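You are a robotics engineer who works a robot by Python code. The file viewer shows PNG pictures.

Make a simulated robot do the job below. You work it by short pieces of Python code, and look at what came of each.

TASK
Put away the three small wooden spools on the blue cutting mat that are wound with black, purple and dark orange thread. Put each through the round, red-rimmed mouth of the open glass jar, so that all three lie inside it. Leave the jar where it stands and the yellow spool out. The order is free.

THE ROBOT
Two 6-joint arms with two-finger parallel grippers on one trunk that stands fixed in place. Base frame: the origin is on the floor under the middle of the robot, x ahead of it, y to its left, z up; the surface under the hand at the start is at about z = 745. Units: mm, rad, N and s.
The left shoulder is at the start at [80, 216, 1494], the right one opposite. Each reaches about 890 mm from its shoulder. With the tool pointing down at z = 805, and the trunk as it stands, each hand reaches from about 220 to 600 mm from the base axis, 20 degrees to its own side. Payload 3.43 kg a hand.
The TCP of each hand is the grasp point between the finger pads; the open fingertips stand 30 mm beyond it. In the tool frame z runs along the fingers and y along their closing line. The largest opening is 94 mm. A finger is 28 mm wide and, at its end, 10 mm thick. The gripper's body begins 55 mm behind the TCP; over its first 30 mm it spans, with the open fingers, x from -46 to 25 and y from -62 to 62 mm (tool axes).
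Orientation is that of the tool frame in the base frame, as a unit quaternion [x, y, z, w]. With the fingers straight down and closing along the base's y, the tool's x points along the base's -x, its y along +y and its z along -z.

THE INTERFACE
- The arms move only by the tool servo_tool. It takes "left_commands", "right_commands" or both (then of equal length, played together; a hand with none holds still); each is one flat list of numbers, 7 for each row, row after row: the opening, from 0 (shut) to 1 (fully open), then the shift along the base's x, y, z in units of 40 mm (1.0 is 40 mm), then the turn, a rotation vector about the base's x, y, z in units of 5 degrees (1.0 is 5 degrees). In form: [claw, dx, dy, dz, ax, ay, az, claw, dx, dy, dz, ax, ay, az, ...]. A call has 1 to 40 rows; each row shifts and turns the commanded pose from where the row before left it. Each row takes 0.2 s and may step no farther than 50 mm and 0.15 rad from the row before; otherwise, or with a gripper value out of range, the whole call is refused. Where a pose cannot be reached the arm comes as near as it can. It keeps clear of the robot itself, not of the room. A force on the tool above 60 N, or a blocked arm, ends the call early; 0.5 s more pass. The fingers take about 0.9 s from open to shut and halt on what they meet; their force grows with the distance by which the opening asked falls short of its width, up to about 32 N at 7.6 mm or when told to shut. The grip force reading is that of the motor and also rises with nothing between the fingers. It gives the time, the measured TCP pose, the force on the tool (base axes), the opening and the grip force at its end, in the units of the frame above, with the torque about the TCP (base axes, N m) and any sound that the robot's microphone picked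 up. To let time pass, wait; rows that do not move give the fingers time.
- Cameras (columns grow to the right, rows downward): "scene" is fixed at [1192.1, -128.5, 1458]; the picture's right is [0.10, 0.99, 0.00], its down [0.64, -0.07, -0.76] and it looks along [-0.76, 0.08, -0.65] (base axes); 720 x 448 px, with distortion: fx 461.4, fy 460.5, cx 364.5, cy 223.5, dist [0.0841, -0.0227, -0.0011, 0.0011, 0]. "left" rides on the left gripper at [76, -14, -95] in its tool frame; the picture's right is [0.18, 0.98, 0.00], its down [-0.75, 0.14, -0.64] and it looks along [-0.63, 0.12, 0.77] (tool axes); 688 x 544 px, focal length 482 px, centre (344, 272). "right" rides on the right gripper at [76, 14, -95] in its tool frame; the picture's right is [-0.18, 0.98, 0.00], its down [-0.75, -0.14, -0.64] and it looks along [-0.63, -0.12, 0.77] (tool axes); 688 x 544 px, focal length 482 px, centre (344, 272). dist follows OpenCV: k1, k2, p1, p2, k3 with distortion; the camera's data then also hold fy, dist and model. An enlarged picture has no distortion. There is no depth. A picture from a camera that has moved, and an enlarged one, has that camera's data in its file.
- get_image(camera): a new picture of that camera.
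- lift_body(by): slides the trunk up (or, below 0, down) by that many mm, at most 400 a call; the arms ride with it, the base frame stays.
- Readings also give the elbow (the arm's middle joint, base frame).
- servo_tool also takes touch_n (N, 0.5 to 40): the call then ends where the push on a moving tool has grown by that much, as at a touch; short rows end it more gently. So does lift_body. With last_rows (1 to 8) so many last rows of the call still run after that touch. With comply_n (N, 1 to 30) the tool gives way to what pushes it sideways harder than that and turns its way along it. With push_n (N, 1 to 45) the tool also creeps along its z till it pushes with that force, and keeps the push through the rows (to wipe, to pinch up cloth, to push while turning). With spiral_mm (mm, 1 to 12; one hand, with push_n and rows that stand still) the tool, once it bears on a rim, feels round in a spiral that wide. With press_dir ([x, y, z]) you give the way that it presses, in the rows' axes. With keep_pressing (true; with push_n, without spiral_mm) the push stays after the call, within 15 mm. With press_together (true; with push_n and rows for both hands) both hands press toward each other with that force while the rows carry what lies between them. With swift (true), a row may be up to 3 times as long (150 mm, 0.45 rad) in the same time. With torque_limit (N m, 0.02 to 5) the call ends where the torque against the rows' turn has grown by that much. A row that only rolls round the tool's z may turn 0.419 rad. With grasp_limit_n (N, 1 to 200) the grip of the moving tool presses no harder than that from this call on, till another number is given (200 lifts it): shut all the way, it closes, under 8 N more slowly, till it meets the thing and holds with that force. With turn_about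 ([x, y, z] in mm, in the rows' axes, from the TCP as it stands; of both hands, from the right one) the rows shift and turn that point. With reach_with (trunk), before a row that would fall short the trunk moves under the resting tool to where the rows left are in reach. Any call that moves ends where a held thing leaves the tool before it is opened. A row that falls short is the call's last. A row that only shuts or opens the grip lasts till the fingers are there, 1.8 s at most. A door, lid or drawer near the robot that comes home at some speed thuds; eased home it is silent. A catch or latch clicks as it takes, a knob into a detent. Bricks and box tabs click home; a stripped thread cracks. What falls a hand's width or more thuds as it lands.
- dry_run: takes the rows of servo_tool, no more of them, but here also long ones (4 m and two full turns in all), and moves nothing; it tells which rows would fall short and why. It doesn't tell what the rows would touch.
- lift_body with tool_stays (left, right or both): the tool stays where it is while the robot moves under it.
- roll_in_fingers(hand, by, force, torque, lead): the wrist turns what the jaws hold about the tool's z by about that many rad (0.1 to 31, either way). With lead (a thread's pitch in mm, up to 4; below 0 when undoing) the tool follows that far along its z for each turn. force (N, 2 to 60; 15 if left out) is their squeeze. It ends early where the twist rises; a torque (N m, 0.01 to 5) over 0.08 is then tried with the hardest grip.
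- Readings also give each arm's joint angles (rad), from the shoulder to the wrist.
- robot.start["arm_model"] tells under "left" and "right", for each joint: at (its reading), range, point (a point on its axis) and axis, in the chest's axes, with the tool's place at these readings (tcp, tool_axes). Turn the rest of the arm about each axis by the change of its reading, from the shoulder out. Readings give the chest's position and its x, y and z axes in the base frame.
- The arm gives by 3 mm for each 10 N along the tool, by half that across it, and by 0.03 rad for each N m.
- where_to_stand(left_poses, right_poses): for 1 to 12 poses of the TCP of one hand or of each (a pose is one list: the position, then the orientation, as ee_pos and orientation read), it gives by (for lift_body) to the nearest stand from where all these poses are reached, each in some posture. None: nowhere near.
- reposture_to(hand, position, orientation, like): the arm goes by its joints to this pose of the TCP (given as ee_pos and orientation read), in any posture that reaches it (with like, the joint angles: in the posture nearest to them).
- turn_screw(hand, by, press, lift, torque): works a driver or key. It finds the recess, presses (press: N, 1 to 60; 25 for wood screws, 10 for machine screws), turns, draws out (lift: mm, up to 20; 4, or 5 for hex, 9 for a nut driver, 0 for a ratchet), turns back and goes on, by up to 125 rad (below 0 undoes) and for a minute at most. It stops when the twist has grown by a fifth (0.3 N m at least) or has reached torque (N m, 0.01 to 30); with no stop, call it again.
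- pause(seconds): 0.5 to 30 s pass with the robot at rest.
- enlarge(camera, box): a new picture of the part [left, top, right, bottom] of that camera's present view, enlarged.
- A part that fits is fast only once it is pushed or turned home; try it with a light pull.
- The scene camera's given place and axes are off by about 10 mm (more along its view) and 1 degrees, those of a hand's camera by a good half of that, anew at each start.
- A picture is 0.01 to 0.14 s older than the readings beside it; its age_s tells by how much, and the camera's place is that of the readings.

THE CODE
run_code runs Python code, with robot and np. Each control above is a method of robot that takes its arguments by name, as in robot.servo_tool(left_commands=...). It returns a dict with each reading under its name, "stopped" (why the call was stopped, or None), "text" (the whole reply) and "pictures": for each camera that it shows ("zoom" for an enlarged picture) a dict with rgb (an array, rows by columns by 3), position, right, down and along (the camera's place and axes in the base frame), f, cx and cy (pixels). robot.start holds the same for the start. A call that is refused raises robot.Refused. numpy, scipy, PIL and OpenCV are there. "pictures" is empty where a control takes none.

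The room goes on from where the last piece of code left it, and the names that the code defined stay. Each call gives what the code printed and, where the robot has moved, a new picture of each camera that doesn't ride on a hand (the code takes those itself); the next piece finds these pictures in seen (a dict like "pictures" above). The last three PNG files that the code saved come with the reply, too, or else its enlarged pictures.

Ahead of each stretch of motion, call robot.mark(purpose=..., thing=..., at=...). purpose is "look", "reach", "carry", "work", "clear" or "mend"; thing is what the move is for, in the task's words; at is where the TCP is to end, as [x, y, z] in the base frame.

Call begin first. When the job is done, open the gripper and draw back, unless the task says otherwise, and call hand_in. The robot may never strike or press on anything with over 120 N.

Request:
begin()

```text
The code runs in /workdir/runs/start0.
t: 0.0
left_ee_pos: [600.4, 103.1, 1102.0]
left_orientation: [0.0, 1.0, 0.001, 0.001]
left_wrist_force: [0.4, 0.1, 0.9]
left_ft_torque: [0.03, -0.01, 0.02]
left_grip_width: 94.0
left_grip_force: 0.0
left_joint angles: [-0.211, 0.574, 0.0, 1.424, 0.0, -1.998, 0.211]
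left_elbow: [302.0, 170.0, 1211.2]
right_ee_pos: [683.4, -215.5, 1162.4]
right_orientation: [0.0, 1.0, 0.0, 0.0]
right_wrist_force: [0.7, 0.8, 0.3]
right_ft_torque: [-0.02, 0.0, 0.04]
right_grip_width: 93.8
right_grip_force: 0.1
right_joint angles: [0.0, 0.841, 0.0, 1.124, 0.0, -1.965, 0.0]
right_elbow: [374.4, -216.8, 1281.2]
trunk travel left (down, up): [-825.0, 15.0]
chest position: [0.3, -0.5, 1493.5]
chest axes: [[1.0, 0.0, -0.0003], [0.0, 1.0, 0.0], [0.0003, 0.0, 1.0]]
at 0 s; pictures: scene
```

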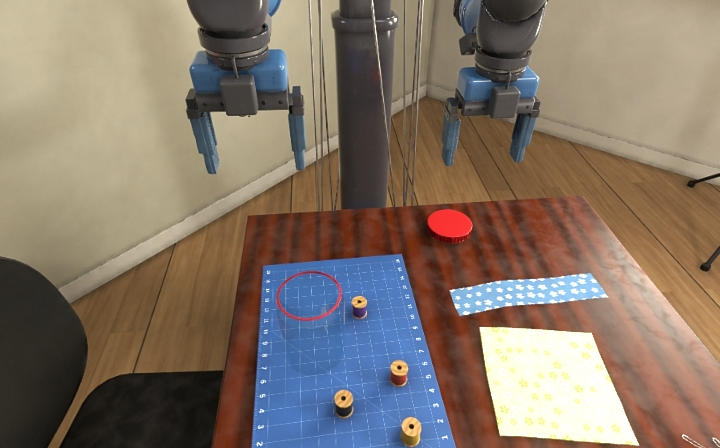

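```python
from PIL import Image
import cv2
print(robot.start.keys())
s=robot.start['pictures']['scene']
print({k:v for k,v in s.items() if k!='rgb'})
print(robot.start['arm_model'])
z=robot.enlarge(camera='scene',box=[250,250,470,448])['pictures']['zoom']
print({k:v for k,v in z.items() if k!='rgb'}, z['rgb'].shape)
Image.fromarray(z['rgb']).save('z.png')
L0=robot.get_image(camera='left')['pictures']['left']
R0=robot.get_image(camera='right')['pictures']['right']
Image.fromarray(L0['rgb']).save('l.png');Image.fromarray(R0['rgb']).save('r.png')
print({k:v for k,v in R0.items() if k!='rgb'})
print({k:v for k,v in L0.items() if k!='rgb'})
```

```text
dict_keys(['stopped', 'text', 't', 'left_ee_pos', 'left_orientation', 'left_wrist_force', 'left_ft_torque', 'left_grip_width', 'left_grip_force', 'left_joint angles', 'left_elbow', 'right_ee_pos', 'right_orientation', 'right_wrist_force', 'right_ft_torque', 'right_grip_width', 'right_grip_force', 'right_joint angles', 'right_elbow', 'trunk travel left (down, up)', 'chest position', 'chest axes', 'pictures', 'arm_model'])
{'position': array([1192.1, -128.5, 1458. ]), 'right': array([0.1038, 0.9946, 0.    ]), 'down': array([ 0.6429, -0.0671, -0.763 ]), 'along': array([-0.7589,  0.0792, -0.6464]), 'f': 461.4, 'cx': 364.5, 'cy': 223.5, 'fy': 460.5, 'dist': array([ 0.0841, -0.0227, -0.0011,  0.0011,  0.    ]), 'model': 'radial', 'age_s': 0.11}
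{'left': {'at': [-0.21118, 0.57509, 0.0, 1.42401, 0.0, -1.99893, 0.21118], 'range': [[-1.8675, 1.8675], [-1.15192, 2.16421], [0.0, 0.0], [0.03491, 2.56563], [-2.86234, 2.86234], [-2.00713, 2.00713], [-3.00197, 3.00197]], 'point': [[79.5, 215.7, 102.1], [79.5, 215.7, 0.2], [137.4, 203.3, -91.0], [302.7, 167.8, -283.7], [408.1, 145.2, -275.1], [600.2, 104.0, -185.4], [600.2, 104.0, -255.4]], 'axis': [[-0.0003, 0.0, 1.0], [-0.2097, -0.9778, 0.0], [0.0, 0.0, 0.0], [-0.2097, -0.9778, 0.0], [-0.8893, 0.1907, -0.4156], [-0.2097, -0.9778, -0.0001], [-0.0004, 0.0, 1.0]], 'slides': [False, False, False, False, False, False, False], 'tcp': [600.2, 104.0, -390.4], 'tool_axes': [[-1.0, 0.0, -0.0004], [0.0, 1.0, 0.0], [0.0004, 0.0, -1.0]]}, 'right': {'at': [0.0, 0.8416, 0.0, 1.12329, 0.0, -1.96489, 0.00017], 'range': [[-1.8675, 1.8675], [-1.15192, 2.16421], [0.0, 0.0], [0.03491, 2.56563], [-2.86234, 2.86234], [-2.00713, 2.00713], [-3.00197, 3.00197]], 'point': [[79.5, -215.6, 102.1], [79.5, -215.6, 0.2], [160.6, -215.6, -72.2], [374.5, -215.6, -213.5], [482.6, -215.6, -208.7], [681.9, -215.6, -125.7], [681.9, -215.6, -195.7]], 'axis': [[0.0003, 0.0, -1.0], [0.0, -1.0, 0.0], [0.0, 0.0, 0.0], [0.0, -1.0, 0.0], [0.9232, 0.0, 0.3843], [0.0, -1.0, 0.0], [0.0004, 0.0, -1.0]], 'slides': [False, False, False, False, False, False, False], 'tcp': [682.0, -215.6, -330.7], 'tool_axes': [[-1.0, 0.0002, -0.0004], [0.0002, 1.0, 0.0], [0.0004, 0.0, -1.0]]}}
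{'position': array([1192.1, -128.5, 1458. ]), 'right': array([0.1038, 0.9946, 0.    ]), 'down': array([ 0.6429, -0.0671, -0.763 ]), 'along': array([-0.7589,  0.0792, -0.6464]), 'f': 1065.7, 'cx': 370.4, 'cy': -61.2, 'age_s': 0.11} (450, 720, 3)
{'position': array([ 606.2, -201. , 1256.9]), 'right': array([ 1.857e-01,  9.826e-01, -3.000e-04]), 'down': array([ 0.7531, -0.1422,  0.6423]), 'along': array([ 0.6311, -0.1195, -0.7663]), 'f': 482.1, 'cx': 344.0, 'cy': 272.0, 'age_s': 0.043}
{'position': array([ 525.7,   89.8, 1197.6]), 'right': array([-0.1849,  0.9828,  0.0022]), 'down': array([0.7541, 0.1404, 0.6416]), 'along': array([ 0.6302,  0.1203, -0.767 ]), 'f': 482.1, 'cx': 344.0, 'cy': 272.0, 'age_s': 0.034}
at 0 s; pictures: z.png, l.png, r.png
```

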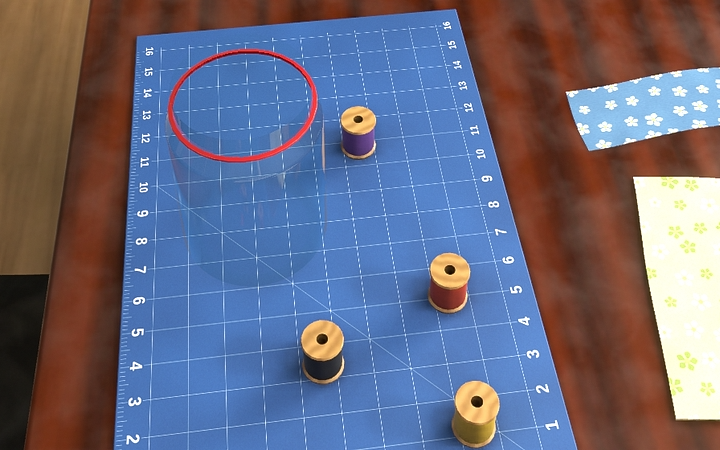

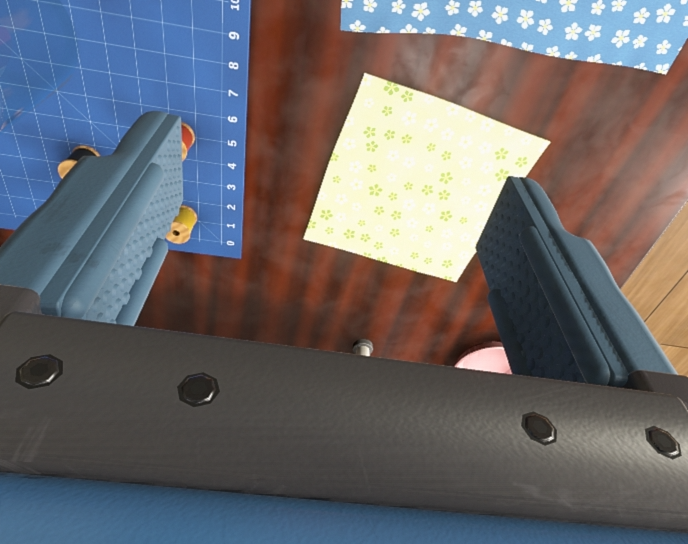

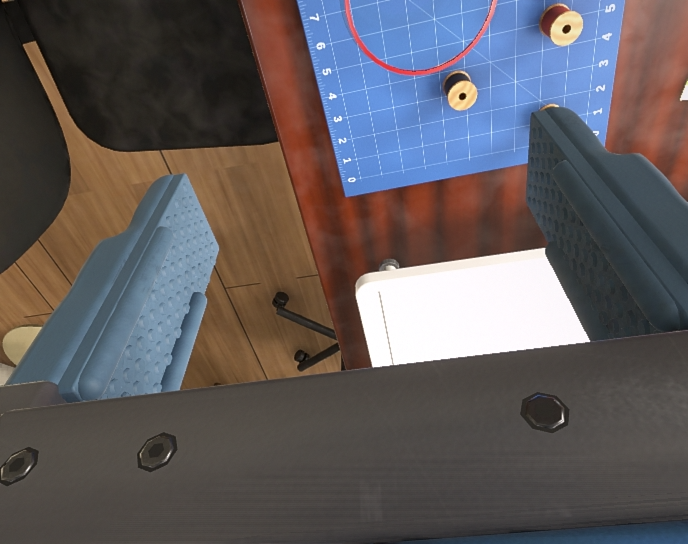

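```python
Z1=robot.enlarge(camera='scene',box=[265,255,385,385])['pictures']['zoom']
Z2=robot.enlarge(camera='scene',box=[320,350,440,448])['pictures']['zoom']
Z3=robot.enlarge(camera='right',box=[330,0,630,200])['pictures']['zoom']
for i,z in enumerate([Z1,Z2,Z3]):
    Image.fromarray(z['rgb']).save(f'z{i}.png'); print({k:v for k,v in z.items() if k!='rgb'}, z['rgb'].shape)
```

```text
{'position': array([1192.1, -128.5, 1458. ]), 'right': array([0.1038, 0.9946, 0.    ]), 'down': array([ 0.6429, -0.0671, -0.763 ]), 'along': array([-0.7589,  0.0792, -0.6464]), 'f': 1610.4, 'cx': 497.2, 'cy': -109.9, 'age_s': 0.11} (450, 720, 3)
{'position': array([1192.1, -128.5, 1458. ]), 'right': array([0.1038, 0.9946, 0.    ]), 'down': array([ 0.6429, -0.0671, -0.763 ]), 'along': array([-0.7589,  0.0792, -0.6464]), 'f': 2176.8, 'cx': 287.9, 'cy': -593.7, 'age_s': 0.11} (450, 720, 3)
{'position': array([ 606.2, -201. , 1256.9]), 'right': array([ 1.857e-01,  9.826e-01, -3.000e-04]), 'down': array([ 0.7531, -0.1422,  0.6423]), 'along': array([ 0.6311, -0.1195, -0.7663]), 'f': 1105.5, 'cx': 32.1, 'cy': 623.8, 'age_s': 0.043} (544, 688, 3)
at 0 s; pictures: z0.png, z1.png, z2.png
```

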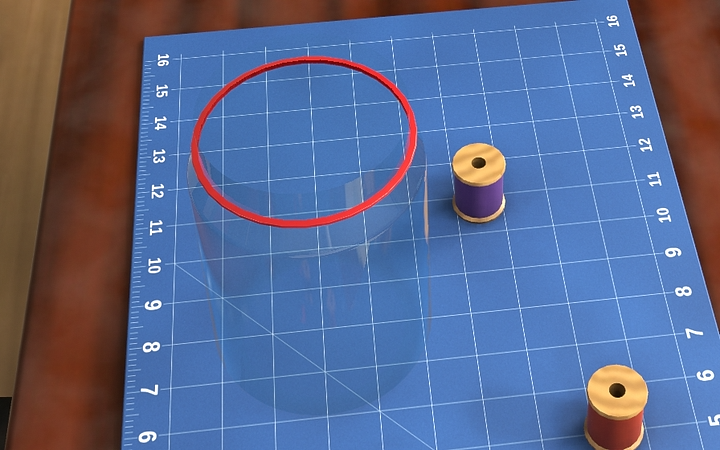

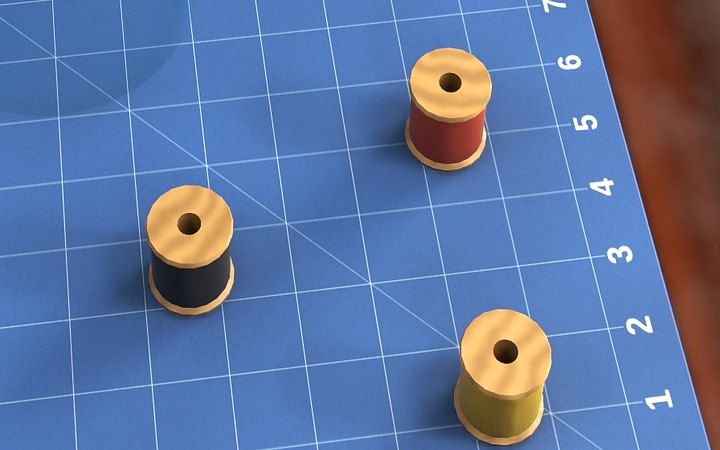

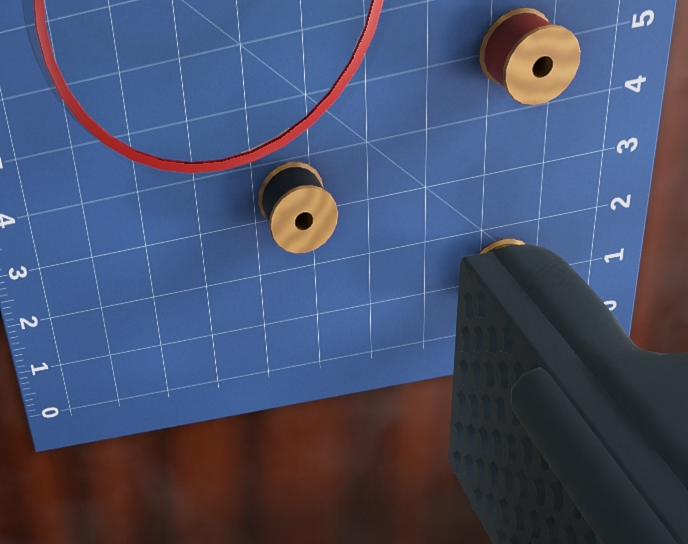

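```python
def ray(P,u,v):
    d=np.array(P['along'])+np.array(P['right'])*(u-P['cx'])/P['f']+np.array(P['down'])*(v-P['cy'])/P['f']
    return np.array(P['position'],float),d/np.linalg.norm(d)
def onz(P,u,v,z):
    o,d=ray(P,u,v); return o+d*(z-o[2])/d[2]
def tri(obs):
    A=np.zeros((3,3));b=np.zeros(3)
    rs=[ray(*o) for o in obs]
    for o,d in rs:
        M=np.eye(3)-np.outer(d,d);A+=M;b+=M@o
    p=np.linalg.solve(A,b)
    return p,[np.linalg.norm(np.cross(p-o,d)) for o,d in rs]
def proj(P,p):
    q=np.array(p)-P['position']; w=q@P['along']
    return np.stack([P['cx']+P['f']*(q@P['right'])/w,P['cy']+P['f']*(q@P['down'])/w],-1)
np.set_printoptions(precision=2,suppress=True)
print('black',tri([(Z2,189,223.5),(Z3,304,221)]))
print('orange',tri([(Z2,450.5,82),(Z3,542,67)]))
for z in (747,780,785):
    print(z,'black',onz(Z2,189,223.5,z),onz(Z3,304,221,z),'orange',onz(Z2,450.5,82,z),onz(Z3,542,67,z),'purple',onz(Z1,479,162.5,z),'yellow',onz(Z2,505.5,351.5,z), onz(L0,176,233,z))
# grid nodes on diagonal
for a,b in [((130,111),(239,46)),((207,165),(304,95)),((287,223),(366.5,141)),((371,284),(426,187))]:
    print(tri([(Z2,*a),(Z3,*b)]), onz(Z2,*a,747), onz(Z3,*b,747))
from scipy.optimize import least_squares
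def redpts(P):
    r=P['rgb'].astype(int); m=(r[...,0]>150)&(r[...,1]<90)&(r[...,2]<100)&(r[...,0]-r[...,1]>100)
    n,l,st,_=cv2.connectedComponentsWithStats(m.astype(np.uint8)); 
    k=1+np.argmax(st[1:,2]); v,u=np.nonzero(l==k); return u,v
a=redpts(Z1);b=redpts(Z3)
print(len(a[0]),len(b[0]))
def res(x):
    out=[]
    for P,(u,v) in((Z1,a),(Z3,b)):
        for uu,vv in zip(u[::10],v[::10]):
            p=onz(P,uu,vv,x[2]); out.append(np.hypot(*(p[:2]-x[:2]))-x[3])
    return np.array(out)
r=least_squares(res,[650,-180,880,50]);print(r.x,r.fun.std())
```

```text
black (array([ 804.01, -118.83,  766.1 ]), [np.float64(3.189710422667034), np.float64(3.189710422667018)])
orange (array([758.64, -21.56, 765.85]), [np.float64(3.054616454620621), np.float64(3.0546164546205876)])
747 black [ 794.04 -121.78  747.  ] [ 811.29 -112.32  747.  ] orange [748.08 -21.71 747.  ] [764.06 -11.38 747.  ] purple [594.92 -76.6  747.  ] yellow [850.77 -19.79 747.  ] [874.03 -38.58 747.  ]
780 black [ 812.51 -122.09  780.  ] [ 798.01 -118.06  780.  ] orange [768.69 -26.66 780.  ] [753.85 -23.65 780.  ] purple [622.63 -79.01 780.  ] yellow [866.61 -24.84 780.  ] [848.52 -29.18 780.  ]
785 black [ 815.31 -122.14  785.  ] [ 796.   -118.93  785.  ] orange [771.81 -27.41 785.  ] [752.3  -25.51 785.  ] purple [626.83 -79.37 785.  ] yellow [869.01 -25.6  785.  ] [844.65 -27.76 785.  ]
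(array([ 736.7 , -137.6 ,  730.25]), [np.float64(2.9045671244061833), np.float64(2.904567124406223)]) [ 747.79 -140.17  747.  ] [ 732.16 -136.82  747.  ]
(array([ 761.81, -110.63,  730.45]), [np.float64(2.895846796368833), np.float64(2.8958467963687804)]) [ 772.3  -113.81  747.  ] [ 756.54 -110.67  747.  ]
(array([787.03, -83.5 , 729.88]), [np.float64(3.2118535719829553), np.float64(3.2118535719829784)]) [797.41 -87.63 747.  ] [780.75 -84.19 747.  ]
(array([812.95, -56.42, 730.25]), [np.float64(3.414549036547756), np.float64(3.414549036547714)]) [822.67 -61.34 747.  ] [805.98 -57.66 747.  ]
3193 3372
[ 683.38 -164.12  881.41   50.41] 1.9053344623854713
at 0 s; pictures: none, as the robot has not moved
```

```python
G1=robot.enlarge(camera='scene',box=[150,0,340,185])['pictures']['zoom']
G2=robot.enlarge(camera='scene',box=[410,0,580,175])['pictures']['zoom']
G3=robot.enlarge(camera='scene',box=[268,262,352,380])['pictures']['zoom']
for i,z in enumerate([G1,G2,G3]):
    im=z['rgb']
    if i==2:
        f=im.astype(float); f=(f-np.array([60,100,165]))*3+128; im=np.clip(f,0,255).astype(np.uint8)
    Image.fromarray(im).resize((1440,900),Image.LANCZOS).save(f'z{i}.png'); print({k:v for k,v in z.items() if k!='rgb'}, z['rgb'].shape)
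```

```text
{'position': array([1192.1, -128.5, 1458. ]), 'right': array([0.1 , 0.99, 0.  ]), 'down': array([ 0.64, -0.07, -0.76]), 'along': array([-0.76,  0.08, -0.65]), 'f': 1142.3, 'cx': 651.2, 'cy': 543.6, 'age_s': 0.11} (450, 720, 3)
{'position': array([1192.1, -128.5, 1458. ]), 'right': array([0.1 , 0.99, 0.  ]), 'down': array([ 0.64, -0.07, -0.76]), 'along': array([-0.76,  0.08, -0.65]), 'f': 1208.0, 'cx': 25.0, 'cy': 574.5, 'age_s': 0.11} (450, 720, 3)
{'position': array([1192.1, -128.5, 1458. ]), 'right': array([0.1 , 0.99, 0.  ]), 'down': array([ 0.64, -0.07, -0.76]), 'along': array([-0.76,  0.08, -0.65]), 'f': 1773.7, 'cx': 568.7, 'cy': -148.0, 'age_s': 0.11} (450, 720, 3)
at 0 s; pictures: z0.png, z1.png, z2.png
```

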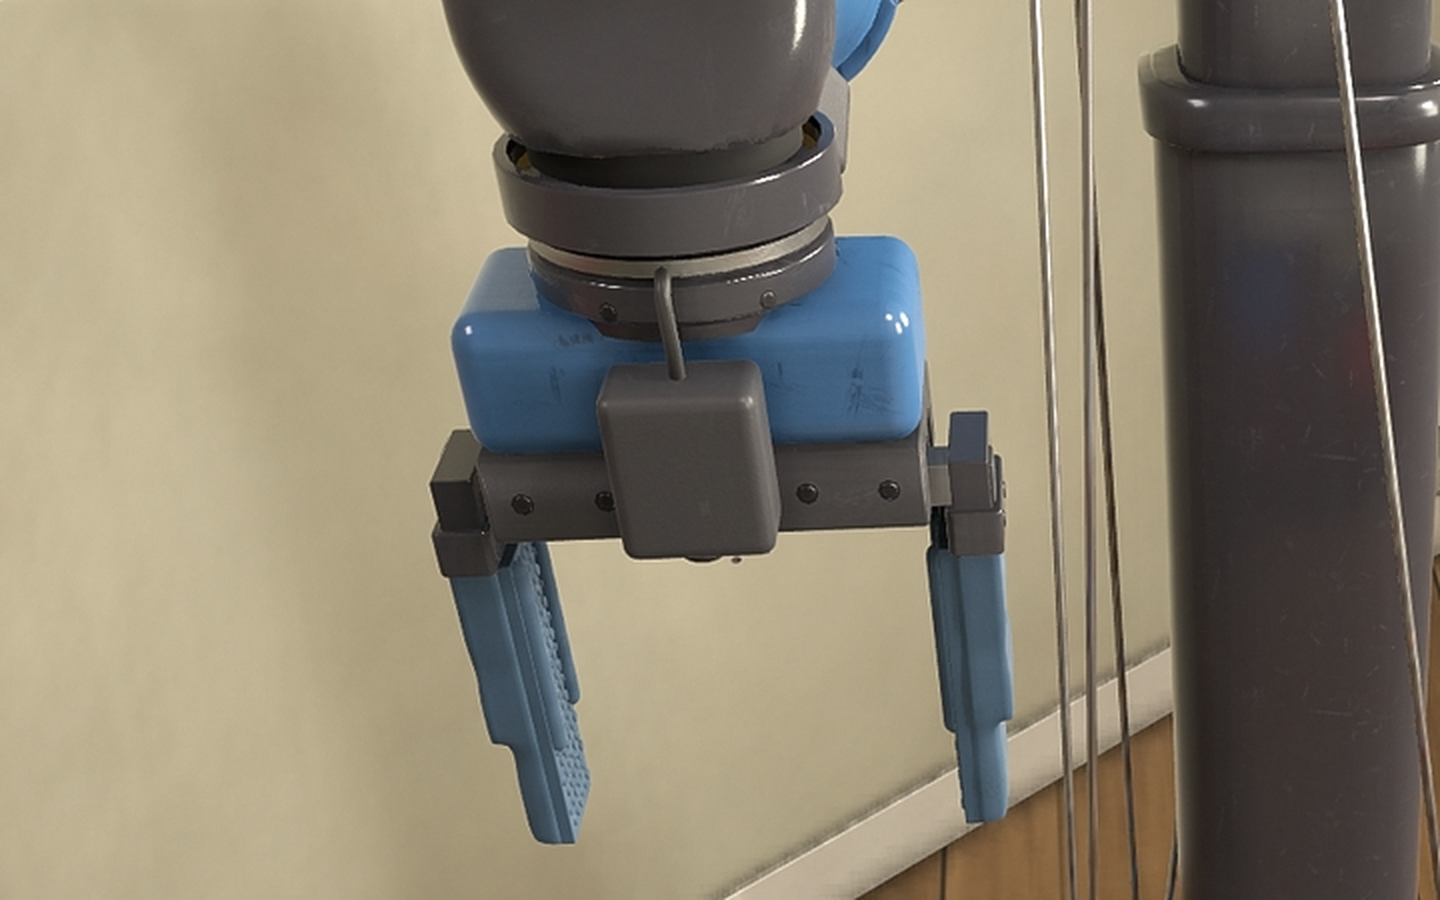

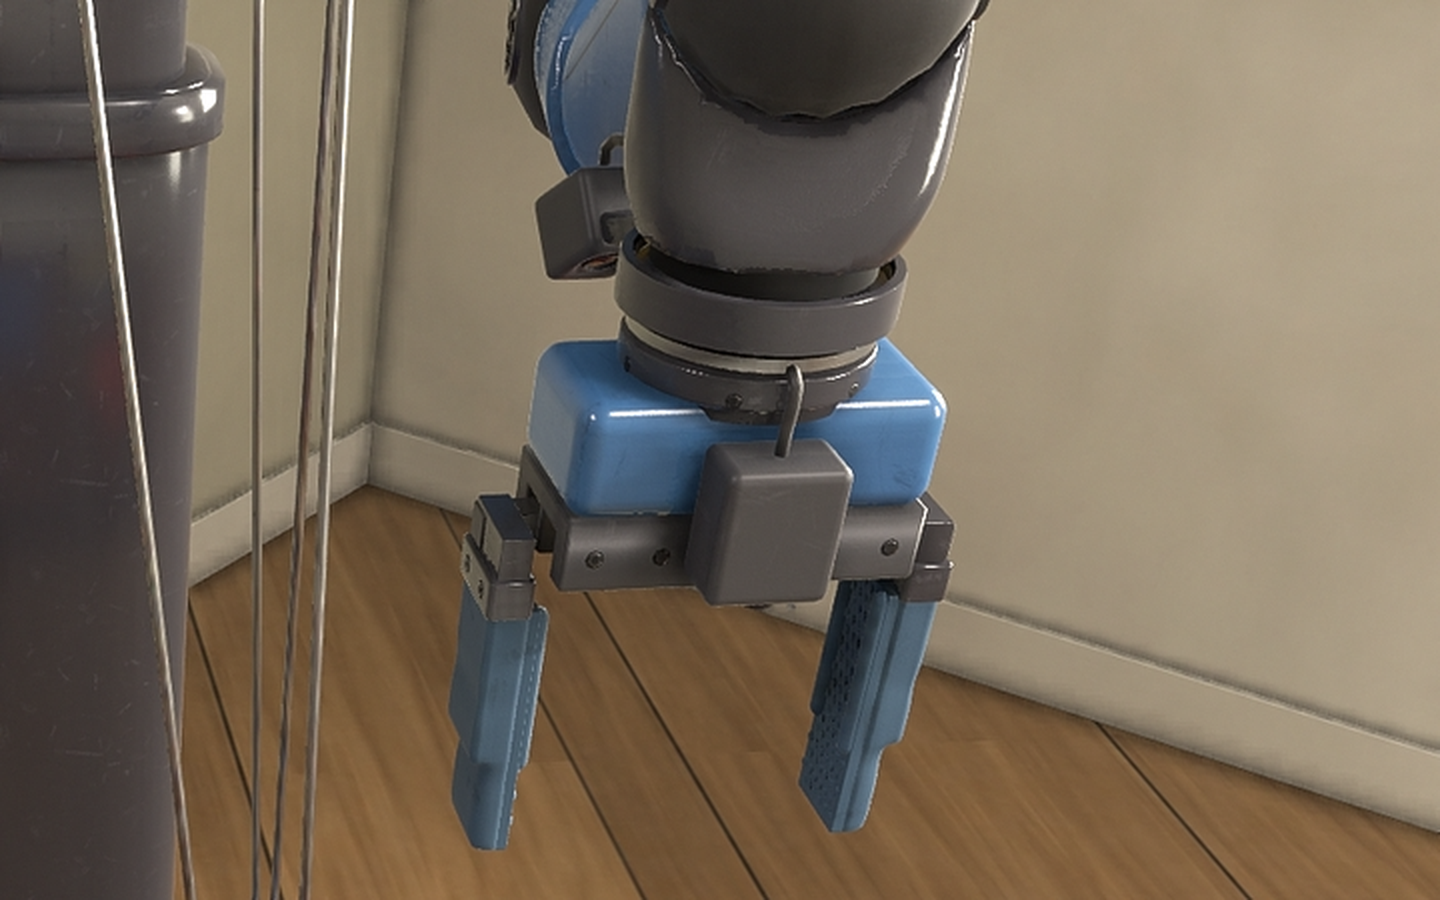

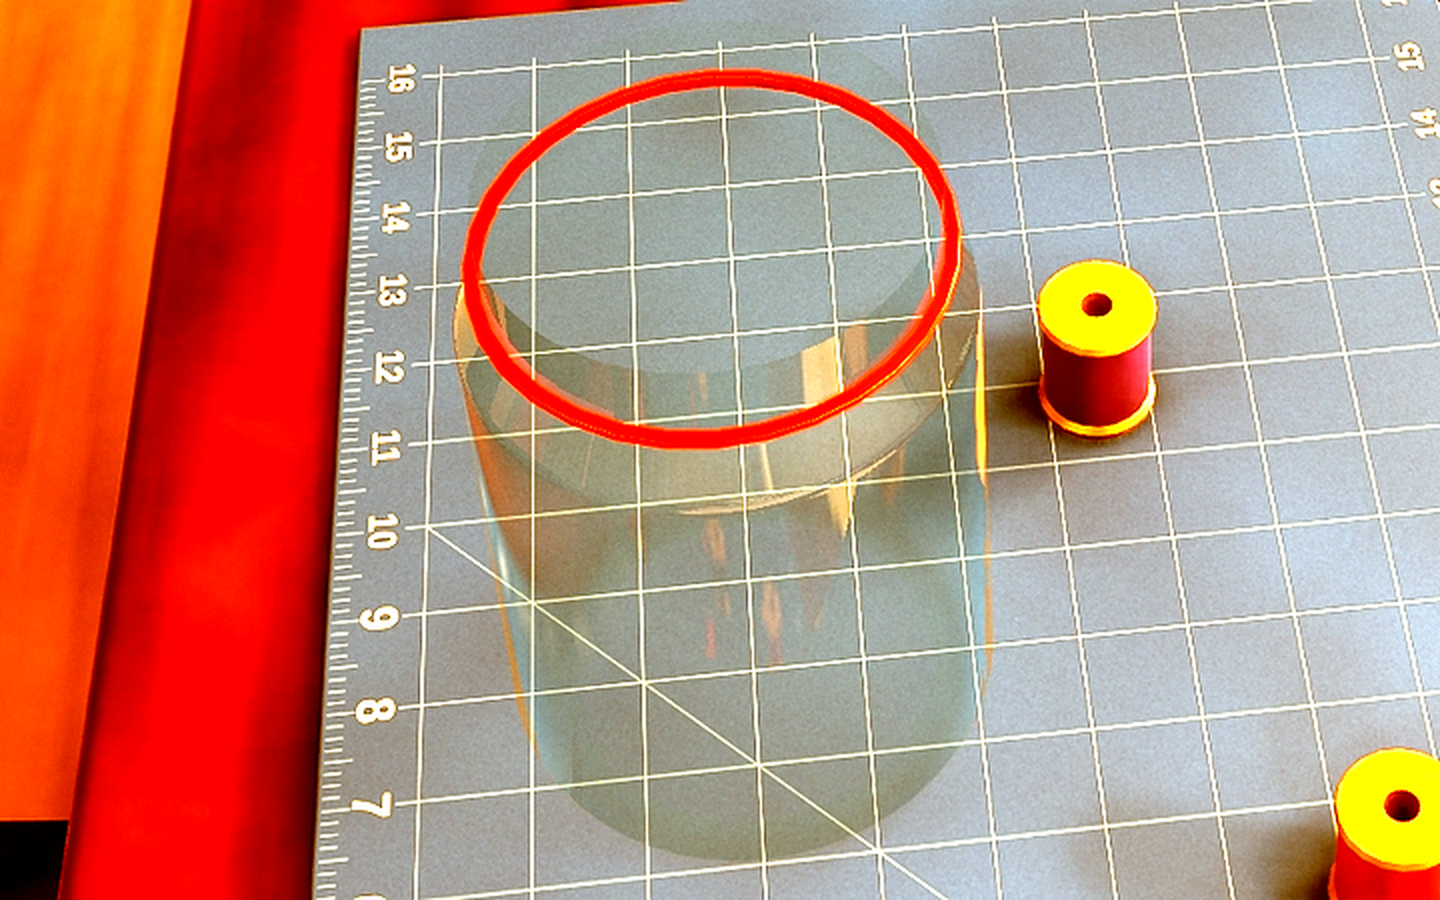

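```python
from scipy.spatial.transform import Rotation as Rot
from scipy.ndimage import map_coordinates, gaussian_filter
ZS=robot.enlarge(camera='scene',box=[250,250,470,448])['pictures']['zoom']
def matpt(m,i,j):
    x,y,z,yaw,p=m; i=np.asarray(i,float);j=np.asarray(j,float)
    ei=-np.array([np.cos(yaw),np.sin(yaw),0]);ej=np.array([-np.sin(yaw),np.cos(yaw),0])
    return np.array([x,y,z])+p*((i[...,None]-5)*ei+(j[...,None]-5)*ej)
def adj(P,e,local=True):
    Q=dict(P);A=np.stack([P['right'],P['down'],P['along']],1)
    U,_,Vt=np.linalg.svd(A);A=U@Vt
    B=A@Rot.from_rotvec(e[3:]).as_matrix()
    Q['position']=P['position']+A@e[:3];Q['right'],Q['down'],Q['along']=B.T;return Q
def gridobs(P,H,w=5):
    im=P['rgb'].astype(float);g=gaussian_filter(im[...,0],0.6);out=[]
    hp=lambda i,j:(lambda q:q[:2]/q[2])(H@np.array([i,j,1.]))
    for kind in (0,1):
        for a in range(17 if kind==0 else 11):
            for b in np.arange(0.5,10 if kind==0 else 16,1):
                i,j=(a,b) if kind==0 else (b,a)
                c=hp(i,j);t=hp(i+.1*kind,j+.1*(1-kind))-c;t/=np.linalg.norm(t);n=np.array([-t[1],t[0]])
                if not(w+3<c[0]<g.shape[1]-w-3 and w+3<c[1]<g.shape[0]-w-3):continue
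                s=np.arange(-w,w+.01,.25)
                pts=c+s[:,None,None]*n+np.arange(-2,3)[None,:,None]*t
                col=im[pts[...,1].round().astype(int),pts[...,0].round().astype(int)]
                if (col[...,2]-col[...,0]).min()<25 or np.median(col[...,2]-col[...,0])<65:continue
                pr=map_coordinates(g,[pts[...,1],pts[...,0]],order=1).mean(1)
                k=pr.argmax();base=np.median(pr)
                if pr[k]-base<10 or k<5 or k>len(s)-6:continue
                ww=np.clip(pr[k-5:k+6]-(base+pr[k])/2,0,None);s0=(ww*s[k-5:k+6]).sum()/ww.sum()
                out.append([i,j,*(c+s0*n),*n])
    return np.array(out)
def fitH(o,H):
    def f(h):
        q=np.c_[o[:,:2],np.ones(len(o))]@np.r_[h,1].reshape(3,3).T
        return ((q[:,:2]/q[:,2:]-o[:,2:4])*o[:,4:]).sum(1)
    r=least_squares(f,(H/H[2,2]).ravel()[:8],loss='soft_l1',f_scale=.3,x_scale='jac');return np.r_[r.x,1].reshape(3,3),r.fun
def getgrid(P,m,w=6):
    ij=np.array([[2,2],[2,8],[12,2],[12,8]],float)
    H=cv2.findHomography(ij,proj(P,matpt(m,ij[:,0],ij[:,1])))[0]
    for ww in (w,4,3):
        o=gridobs(P,H,ww);H,f=fitH(o,H)
    o=o[abs(f)<.6];print(len(o),len(f),np.median(abs(f)));return o
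oS=getgrid(ZS,[772.3,-113.8,747,0.028,25.6])
oR=getgrid(R0,[756.5,-110.7,747,0.035,25.5])
print(onz(L0,241,259,747),onz(L0,216,241,747),onz(L0,228,143,747),matpt([756.5,-110.7,747,0.035,25.5],[0,5],[10,10]))
oL=getgrid(L0,[756.5,-110.7,747,0.035,25.5],8)
for n,(P,o) in enumerate([(ZS,oS),(R0,oR),(L0,oL)]):
    im=P['rgb'].copy()
    for r in o: cv2.circle(im,(int(round(r[2])),int(round(r[3]))),2,(255,255,0) if (r[0]==5 or r[1]==10) else (255,0,0),-1)
    Image.fromarray(im).save(f'z{n}.png')
```

```text
274 274 0.07095192067040751
103 103 0.050610659900153766
[898.55  36.14 747.  ] [877.12   6.42 747.  ] [752.59  16.04 747.  ] [[879.46  21.18 747.  ]
 [752.04  16.72 747.  ]]
94 94 0.06505369835433653
at 0 s; pictures: z0.png, z1.png, z2.png
```

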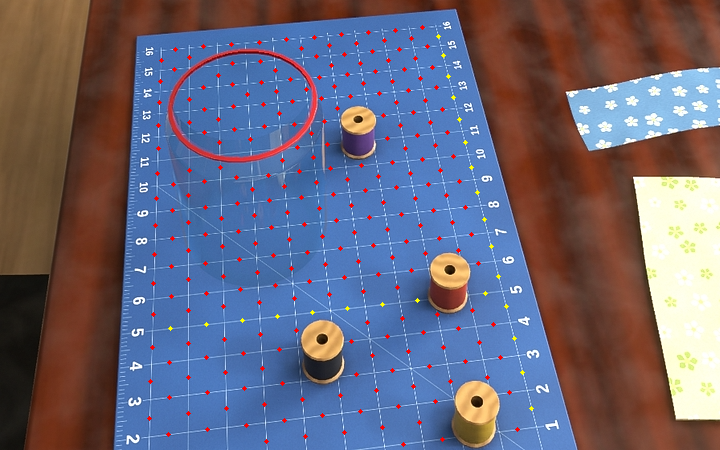

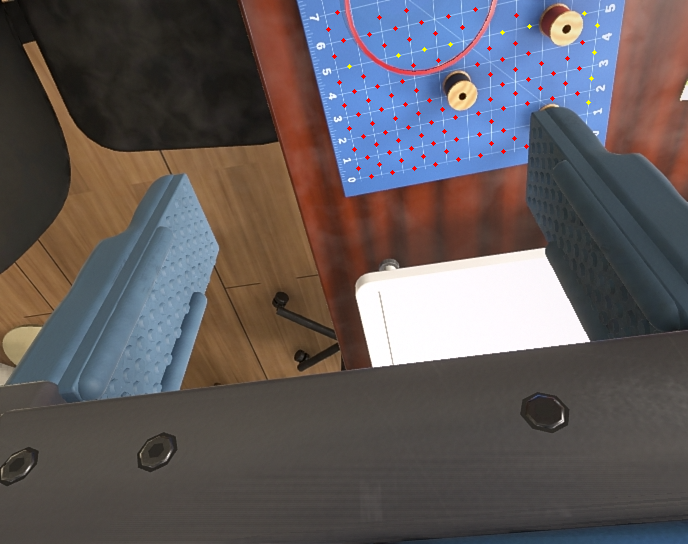

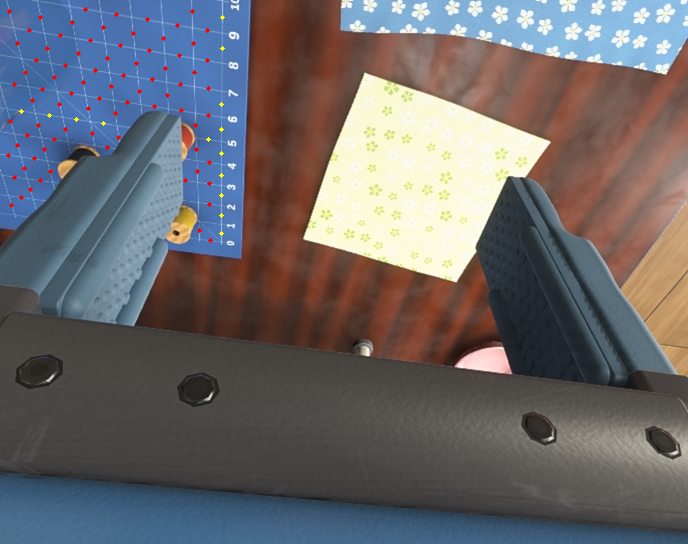

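```python
views=[(ZS,oS,0),(R0,oR,1),(L0,oL,2)]
def bundle(views,zprior=(747,4)):
    nv=len(views)
    def f(x):
        m=x[:5];out=[]
        for k,(P,o,c) in enumerate(views):
            ev=x[23+6*k:29+6*k]
            Q=adj(P,x[5+6*c:11+6*c]+ev)
            out.append(((proj(Q,matpt(m,o[:,0],o[:,1]))-o[:,2:4]-0.0)*o[:,4:]).sum(1)/.2)
            out.append(ev/np.array([.6]*3+[.002]*3))
        out.append(x[5:11]/np.array([6,6,12,.012,.012,.012]))
        for c in(1,2): out.append(x[5+6*c:11+6*c]/np.array([3.5,3.5,6,.007,.007,.007]))
        out.append([(m[2]-zprior[0])/zprior[1]])
        return np.concatenate(out)
    r=least_squares(f,np.r_[760,-111,747,.03,25.4,np.zeros(18+6*nv)],x_scale='jac')
    sd=np.sqrt(np.diag(np.linalg.inv(r.jac.T@r.jac)))
    print('mat',r.x[:5],sd[:5],'cost',r.cost)
    for c in range(3): print(r.x[5+6*c:8+6*c],np.degrees(r.x[8+6*c:11+6*c]))
    return r.x
X=bundle(views)
eS=X[5:11]+X[23:29];eR=X[11:17]+X[29:35];eL=X[17:23]+X[35:41]
A1,A2,A3,AG3=adj(Z1,eS),adj(Z2,eS),adj(Z3,eR),adj(G3,eS)
pb=tri([(A2,189,223.5),(A3,304,221)]);po=tri([(A2,450.5,82),(A3,542,67)]);print(pb,po)
zt=(pb[0][2]+po[0][2])/2
print('purple',onz(A1,479,162.5,zt),'yellow',onz(A2,505.5,351.5,zt))
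print('dia',np.linalg.norm(onz(A2,147,225,zt)-onz(A2,233,225,zt)),np.linalg.norm(onz(A1,452.5,163,zt)-onz(A1,506,163,zt)))
def res(x):
    out=[]
    for P,(u,v) in((A1,a),(A3,b)):
        for uu,vv in zip(u[::10],v[::10]):
            p=onz(P,uu,vv,x[2]); out.append(np.hypot(*(p[:2]-x[:2]))-x[3])
    return np.array(out)
r=least_squares(res,[650,-180,880,50]);print(r.x,r.fun.std());J=r.x
for uv in [(760,860),(600,818),(920,805),(540,757)]:
    p=onz(AG3,uv[0]/2,uv[1]/2,X[2]);print(p,np.hypot(*(p[:2]-J[:2])))
# check against the fingertips
AG1,AG2=adj(G1,eS),adj(G2,eS)
for A,h in((AG1,'right'),(AG2,'left')):
    p=np.array(robot.start[h+'_ee_pos']);print([2*proj(A,p+[12,s*47,-30]) for s in(-1,1)],[2*proj(A,p+[25,s*50,-55]) for s in(-1,1)])
```

```text
mat [ 756.64 -113.96  746.93    0.03   25.34] [2.96 2.43 3.35 0.   0.2 ] cost 115.30206700112191
[-5.05  1.84 20.07] [ 0.59  0.15 -0.3 ]
[-1.99  0.63  3.59] [ 0.09 -0.03 -0.04]
[ 3.71  2.07 -3.17] [-0.02  0.08 -0.25]
(array([ 797.95, -121.62,  781.15]), [np.float64(0.10870261685017622), np.float64(0.10870261685015552)]) (array([754.12, -27.88, 781.16]), [np.float64(0.014173941421396241), np.float64(0.014173941421382926)])
purple [609.53 -79.49 781.16] yellow [850.93 -26.08 781.16]
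dia 28.19090693890886 28.62181638976724
[ 681.59 -165.57  892.     49.18] 0.7698044741404744
[ 731.88 -165.84  746.93] 50.298114164608286
[ 717.8  -201.09  746.93] 50.728473240179824
[ 721.54 -129.94  746.93] 53.526718897794815
[ 700.68 -214.8   746.93] 52.803675057160866
[array([560.05, 845.67]), array([948.63, 825.81])] [array([560.35, 960.58]), array([969.19, 938.03])]
[array([498.25, 850.96]), array([819.23, 834.33])] [array([488.23, 950.25]), array([826.75, 931.54])]
at 0 s; pictures: none, as the robot has not moved
```

```python
from scipy.interpolate import PchipInterpolator, CubicSpline
AM=robot.start['arm_model']
def fk(h,q,cz):
    m=AM[h];R=np.eye(3);t=np.zeros(3);pts=[]
    for k in range(7):
        p=np.array(m['point'][k]);pts.append(R@p+t)
        ax=np.array(m['axis'][k])
        if k==2: continue
        Rk=Rot.from_rotvec(ax/np.linalg.norm(ax)*(q[k]-m['at'][k])).as_matrix()
        t=R@(p-Rk@p)+t;R=R@Rk
    off=np.array([0.3,-.5,cz])
    return R@np.array(m['tcp'])+t+off,R@np.array(m['tool_axes']).T,np.array(pts)+off
def ik(h,p,Rm,cz,q0=None):
    m=AM[h];idx=[0,1,3,4,5,6];rg=np.array(m['range'])[idx].copy();rg[2,0]=.25
    q0=np.array(m['at'] if q0 is None else q0)
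    def f(x):
        q=np.zeros(7);q[idx]=x;pp,RR,_=fk(h,q,cz)
        return np.r_[pp-p,200*Rot.from_matrix(RR@Rm.T).as_rotvec()]
    r=least_squares(f,np.clip(q0[idx],rg[:,0]+1e-4,rg[:,1]-1e-4),bounds=(rg[:,0],rg[:,1]));q=np.zeros(7);q[idx]=r.x
    return q,np.linalg.norm(r.fun)
DOWN=Rot.from_quat([0,1,0,0])
def ori(az,tilt): # wrist leans toward -x (az 0) or toward +y (az 90)
    return Rot.from_euler('z',-az,degrees=True)*Rot.from_euler('y',-tilt,degrees=True)*DOWN
def box(x,y,z,s=5):
    g=[np.linspace(a,b,max(2,int(abs(b-a)/s)+1)) for a,b in(x,y,z)]
    return np.stack(np.meshgrid(*g),-1).reshape(-1,3)
def cyl(r,z0,z1):
    return np.array([[r*np.cos(t),r*np.sin(t),z] for t in np.linspace(0,6.28,36) for z in np.linspace(z0,z1,10)])
BODY=np.r_[box((-25,25),(-51,51),(-105,-55)),box((-46,-25),(-18,18),(-92,-54)),cyl(37,-135,-105),cyl(48,-250,-135),box((55,108),(-8,38),(-130,-80))]
def handpts(w):
    o=[BODY]
    for s in(-1,1):
        o+=[box((-14,14),(s*w/2,s*(w/2+10)),(0,30),4),box((-14,14),(s*w/2,s*(w/2+15)),(-72,0),4)]
    return np.concatenate(o)
JAR=np.array([681.6,-166.5,894.]);ZM=747
SP={'purple':np.array([609.5,-80.5]),'orange':np.array([754.1,-29.]),'black':np.array([798.,-122.6]),'yellow':np.array([851.,-27.])}
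def djar(P):
    r=np.hypot(P[:,0]-JAR[0],P[:,1]-JAR[1]);z=P[:,2]
    d=lambda r0,r1,z0,z1:np.hypot(np.maximum(0,np.maximum(r0-r,r-r1)),np.maximum(0,np.maximum(z0-z,z-z1)))
    return np.minimum(d(47,51,JAR[2]-28,JAR[2]),d(51,56,ZM,JAR[2]-15))
def clear(p,R,w,held=None):
    pts=handpts(w)
    if held is not None: pts=np.r_[pts,held]
    P=R.apply(pts)+p
    dy=np.hypot(np.maximum(0,np.hypot(*(P[:,:2]-SP['yellow']).T)-14.2),np.maximum(0,P[:,2]-781)).min()
    return djar(P).min(),P[:,2].min()-ZM,dy
def grasp(name,az,tilt,beyond=18,zaim=773):
    R=ori(az,tilt);return np.r_[SP[name],zaim]-beyond*R.apply([0,0,1]),R
def show(tag,p,R,w,cz):
    q,e=ik('right',p,R.as_matrix(),cz);pts=fk('right',q,cz)[2]
    fa=pts[3]+np.linspace(0,1,20)[:,None]*(pts[5]-pts[3])
    print(tag,cz,p,'q',q,'err %.1f'%e,'clear',np.array(clear(p,R,w)),'forearm %.0f'%djar(fa).min(),'elbow',pts[3])
for cz in(1270,1290):
    show('purple',*grasp('purple',25,20),54,cz)
    show('orange',*grasp('orange',0,35),54,cz)
    show('orange',*grasp('orange',-5,35),54,cz)
    show('jar',np.r_[JAR[:2],850],ori(10,0),40,cz)
    show('jar up',np.r_[JAR[:2],960],ori(10,0),40,cz)
for az,t,cz in[(50,40,1050),(52,45,1050),(55,45,1040),(50,45,1060),(45,45,1080)]:
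    show(f'black {az} {t}',*grasp('black',az,t),54,cz)
p,R=grasp('black',52,45)
print(robot.where_to_stand(right_poses=[list(p)+list(R.as_quat())])['text'])
ps=[list(p)+list(R.as_quat()) for p,R in[grasp('purple',25,20),grasp('orange',0,35),(np.r_[JAR[:2],850],ori(10,0)),(np.r_[JAR[:2],960],ori(10,0))]]
print(robot.where_to_stand(right_poses=ps)['text'])
for p,t in[([660,300,1290],20),([640,300,1290],25),([620,300,1280],25)]:
    print(ik('left',np.array(p),ori(0,t).as_matrix(),1493.5))
```

```text
purple 1270 [603.92 -77.9  789.91] q [-0.35  0.39  0.    1.4  -0.24 -1.54  0.76] err 0.0 clear [ 29.08   9.94 197.78] forearm 160 elbow [ 241.64 -157.15  949.23]
orange 1270 [743.78 -29.   787.74] q [-0.33  0.71  0.    0.78 -0.24 -0.91  0.42] err 0.0 clear [30.5   8.14 68.23] forearm 115 elbow [ 329.82 -130.5  1019.5 ]
orange 1270 [743.81 -29.9  787.74] q [-0.31  0.69  0.    0.8  -0.16 -0.91  0.29] err 0.0 clear [23.66  8.14 66.8 ] forearm 106 elbow [ 327.72 -136.35 1015.51]
jar 1270 [ 681.6 -166.5  850. ] q [-0.08  0.79  0.    0.93  0.   -1.73  0.26] err 0.0 clear [  9.3   73.   177.88] forearm 159 elbow [ 363.21 -192.74 1042.55]
jar up 1270 [ 681.6 -166.5  960. ] q [-0.08  0.87  0.    1.14  0.   -2.01  0.26] err 0.2 clear [ 38.59 183.   228.74] forearm 241 elbow [ 379.24 -191.42 1064.24]
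purple 1290 [603.92 -77.9  789.91] q [-0.35  0.39  0.    1.34 -0.25 -1.48  0.78] err 0.0 clear [ 29.08   9.94 197.78] forearm 160 elbow [ 240.3  -157.64  968.46]
orange 1290 [743.78 -29.   787.74] q [-0.33  0.74  0.    0.66 -0.25 -0.83  0.45] err 0.0 clear [30.5   8.14 68.23] forearm 115 elbow [ 336.32 -128.27 1046.95]
orange 1290 [743.81 -29.9  787.74] q [-0.31  0.72  0.    0.69 -0.17 -0.82  0.3 ] err 0.0 clear [23.66  8.14 66.8 ] forearm 106 elbow [ 333.66 -134.43 1042.06]
jar 1290 [ 681.6 -166.5  850. ] q [-0.08  0.79  0.    0.87  0.   -1.66  0.26] err 0.0 clear [  9.3   73.   177.88] forearm 162 elbow [ 363.06 -192.75 1062.35]
jar up 1290 [ 681.6 -166.5  960. ] q [-0.08  0.85  0.    1.11  0.   -1.96  0.26] err 0.0 clear [ 38.59 183.   228.74] forearm 247 elbow [ 374.96 -191.77 1078.12]
black 50 40 1050 [ 790.56 -113.74  786.79] q [-0.31  1.1   0.    0.67 -0.64 -1.48  1.15] err 0.0 clear [10.39  7.81 46.93] forearm 98 elbow [ 402.78 -111.22  918.37]
black 52 45 1050 [ 790.16 -112.57  785.73] q [-0.34  1.09  0.    0.64 -0.74 -1.46  1.23] err 0.0 clear [11.75  7.62 45.49] forearm 107 elbow [ 399.55 -104.01  916.45]
black 55 45 1040 [ 790.7  -112.17  785.73] q [-0.34  1.15  0.    0.54 -0.75 -1.47  1.29] err 0.0 clear [13.6   7.62 44.06] forearm 109 elbow [ 406.29 -100.3   927.56]
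black 50 45 1060 [ 789.82 -112.85  785.73] q [-0.33  1.06  0.    0.68 -0.73 -1.44  1.19] err 0.0 clear [10.39  7.62 46.49] forearm 105 elbow [ 395.07 -106.58  914.24]
black 45 45 1080 [ 789.   -113.6   785.73] q [-0.33  0.98  0.    0.78 -0.7  -1.39  1.11] err 0.0 clear [ 6.35  7.62 48.91] forearm 100 elbow [ 384.35 -113.2   908.87]
by: None
by: None
(array([ 0.17,  0.76,  0.  ,  1.66,  0.07, -2.01, -0.12]), np.float64(18.020210467967836))
(array([ 0.18,  0.68,  0.  ,  1.82,  0.09, -2.01, -0.12]), np.float64(13.639575245865725))
(array([ 0.19,  0.61,  0.  ,  1.9 ,  0.09, -2.01, -0.12]), np.float64(17.275633924239393))
at 0 s; pictures: scene
```

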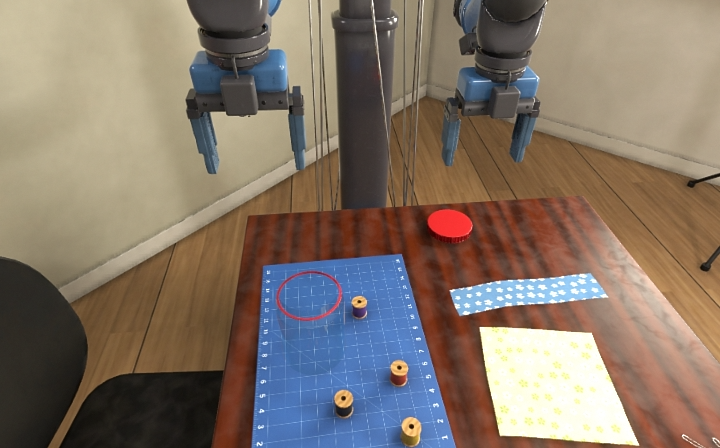

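```python
T={'purple':grasp('purple',25,20),'orange':grasp('orange',0,35),'jar':(np.r_[JAR[:2],850],ori(10,0)),'jarup':(np.r_[JAR[:2],960],ori(10,0)),'black':grasp('black',52,45)}
p0=np.array(robot.start['right_ee_pos']);Q0=Rot.from_quat(robot.start['right_orientation'])
for k,(p,R) in T.items():
    print(k,robot.where_to_stand(right_poses=[[float(v) for v in list(p)+list(R.as_quat())]])['text'])
    for dz in(0,1493.5-(1050 if k=='black' else 1285)):
        row=[1,*((p+[0,0,dz]-p0)/40),*(np.degrees((R*Q0.inv()).as_rotvec())/5)]
        print('   ',dz,robot.dry_run(right_commands=[float(v) for v in row])['text'])
```

```text
purple by: -300.0
    0 right hand would fall short: row 1 (row 1: the arm is stretched; short by 40.0 mm and 0.052 rad; the last pose is in reach with the trunk moved by -150.0 mm; with reach_with the robot looks for a place from which the rows are in reach)
    208.5 every row is in reach
orange by: -500.0
    0 right hand would fall short: row 1 (row 1: the arm is stretched; short by 166.0 mm and 0.244 rad; the last pose is in reach with the trunk moved by -300.0 mm; with reach_with the robot looks for a place from which the rows are in reach)
    208.5 every row is in reach
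jar by: -300.0
    0 right hand would fall short: row 1 (row 1: the arm is stretched; short by 114.0 mm and 0.07 rad; the last pose is in reach with the trunk moved by -250.0 mm; with reach_with the robot looks for a place from which the rows are in reach)
    208.5 every row is in reach
jarup by: -200.0
    0 right hand would fall short: row 1 (row 1: the arm is stretched; short by 6.0 mm and 0.0 rad; the last pose is in reach with the trunk moved by -150.0 mm; with reach_with the robot looks for a place from which the rows are in reach)
    208.5 every row is in reach
black by: None
    0 right hand would fall short: row 1 (row 1: the arm is stretched; short by 207.0 mm and 0.593 rad; the last pose is in reach with the trunk moved by -400.0 mm; with reach_with the robot looks for a place from which the rows are in reach)
    443.5 every row is in reach
at 0 s; pictures: scene
```

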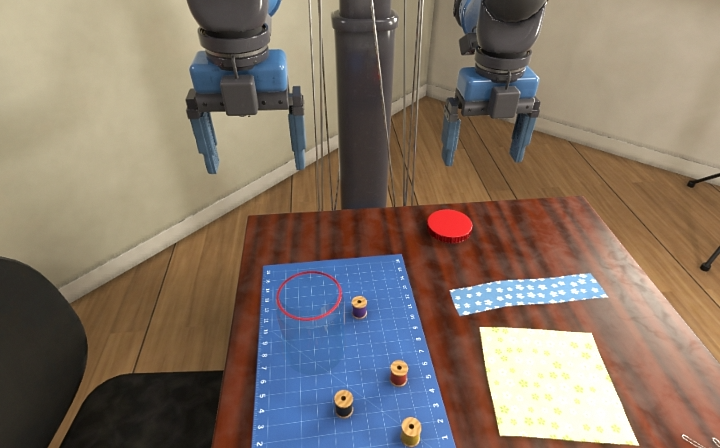

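```python
S=robot.start
def pose(h='right'): return np.array(S[h+'_ee_pos'],float),Rot.from_quat(S[h+'_orientation'])
def path(wps,h='right',v=170,n=None,w0=None,start=None,wv=.5):
    # wps: (position, rotation, opening mm); one smooth path with eased ends
    p0,R0_=start or pose(h);w0=S[h+'_grip_width'] if w0 is None else w0
    K=np.array([np.r_[p0,0,0,0,w0]]+[np.r_[p,(R*R0_.inv()).as_rotvec(),w] for p,R,w in wps])
    ln=lambda K:np.maximum(np.linalg.norm(np.diff(K[:,:3],axis=0),axis=1)/v,np.linalg.norm(np.diff(K[:,3:6],axis=0),axis=1)/wv)+1e-9
    t=np.r_[0,np.cumsum(ln(K))];D=PchipInterpolator(t,K)(np.linspace(0,t[-1],400));s=np.r_[0,np.cumsum(ln(D))]
    n=n or int(np.ceil(s[-1]/.2))+3
    k=np.arange(n)+.5;sp=np.minimum(1,np.minimum(k/2.5,(n-k)/3.5));u=np.r_[0,np.cumsum(sp)];u=u/u[-1]*s[-1]
    E=np.stack([np.interp(u,s,D[:,c]) for c in range(7)],1)
    poses=[(e[:3],Rot.from_rotvec(e[3:6])*R0_,e[6]) for e in E];rows=[]
    for (pa,Ra,_),(pb_,Rb,w) in zip(poses,poses[1:]):
        rows+=[min(1,max(0,w/94)),*((pb_-pa)/40),*(np.degrees((Rb*Ra.inv()).as_rotvec())/5)]
    return [float(x) for x in rows],poses
def upd(r):
    global S
    S={**S,**{k:v for k,v in r.items() if k!='pictures'}};print(r['text']);return r
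def check(poses,held=None,w=None,dz=0):
    c=np.array([clear(p+[0,0,dz],R,w or ww,held) for p,R,ww in poses]);print('rows',len(poses)-1,'min clearance jar/mat/yellow',c.min(0),c.argmin(0));return c
pg,Rg=grasp('purple',25,20);pre=pg-70*Rg.apply([0,0,1])
rr,pr=path([(pre+[0,0,215],Rg,56)],n=12)
rl,pl=path([(np.array([725,330,1295.]),ori(0,16),94)],h='left',n=12)
q,e=ik('left',pl[-1][0],pl[-1][1].as_matrix(),1493.5);print(q,e,fk('left',q,1050)[2][3])
print([round(ik('left',p,R.as_matrix(),1493.5)[1],1) for p,R,_ in pl])
print([round(ik('right',p,R.as_matrix(),1493.5)[1],1) for p,R,_ in pr])
check([(pre+[0,0,z],Rg,56) for z in range(0,215,10)])
d=robot.dry_run(left_commands=rl,right_commands=rr)['text'];print(d)
if 'every row' in d:
    robot.mark(purpose='reach',thing='purple spool',at=[float(x) for x in pg])
    r=upd(robot.servo_tool(left_commands=rl,right_commands=rr))
    if r['stopped'] is None and np.linalg.norm(pose()[0]-pre-[0,0,215])<8:
        upd(robot.lift_body(by=-215))
    R1=robot.get_image(camera='right')['pictures']['right'];Image.fromarray(R1['rgb']).save('r.png')
```

```text
[ 0.19  1.    0.    1.22  0.06 -1.95 -0.16] 2.5520548275985604e-13 [398.69 277.34 885.4 ]
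[np.float64(0.0), np.float64(0.0), np.float64(0.8), np.float64(4.0), np.float64(6.0), np.float64(6.7), np.float64(6.1), np.float64(4.1), np.float64(0.6), np.float64(0.0), np.float64(0.0), np.float64(0.0), np.float64(0.0)]
[np.float64(0.0), np.float64(0.0), np.float64(0.0), np.float64(0.0), np.float64(0.0), np.float64(0.0), np.float64(0.0), np.float64(0.0), np.float64(0.0), np.float64(0.0), np.float64(0.0), np.float64(0.0), np.float64(0.0)]
rows 21 min clearance jar/mat/yellow [ 52.78  75.71 223.82] [0 0 0]
left hand would fall short: row 3, 4, 6 (row 3: joint 5 at its end (1 is at the shoulder); short by 25.0 mm and 0.017 rad; another posture of the arm reaches the last pose; with reach_with the robot looks for a place from which the rows are in reach)
at 0 s; pictures: scene
```

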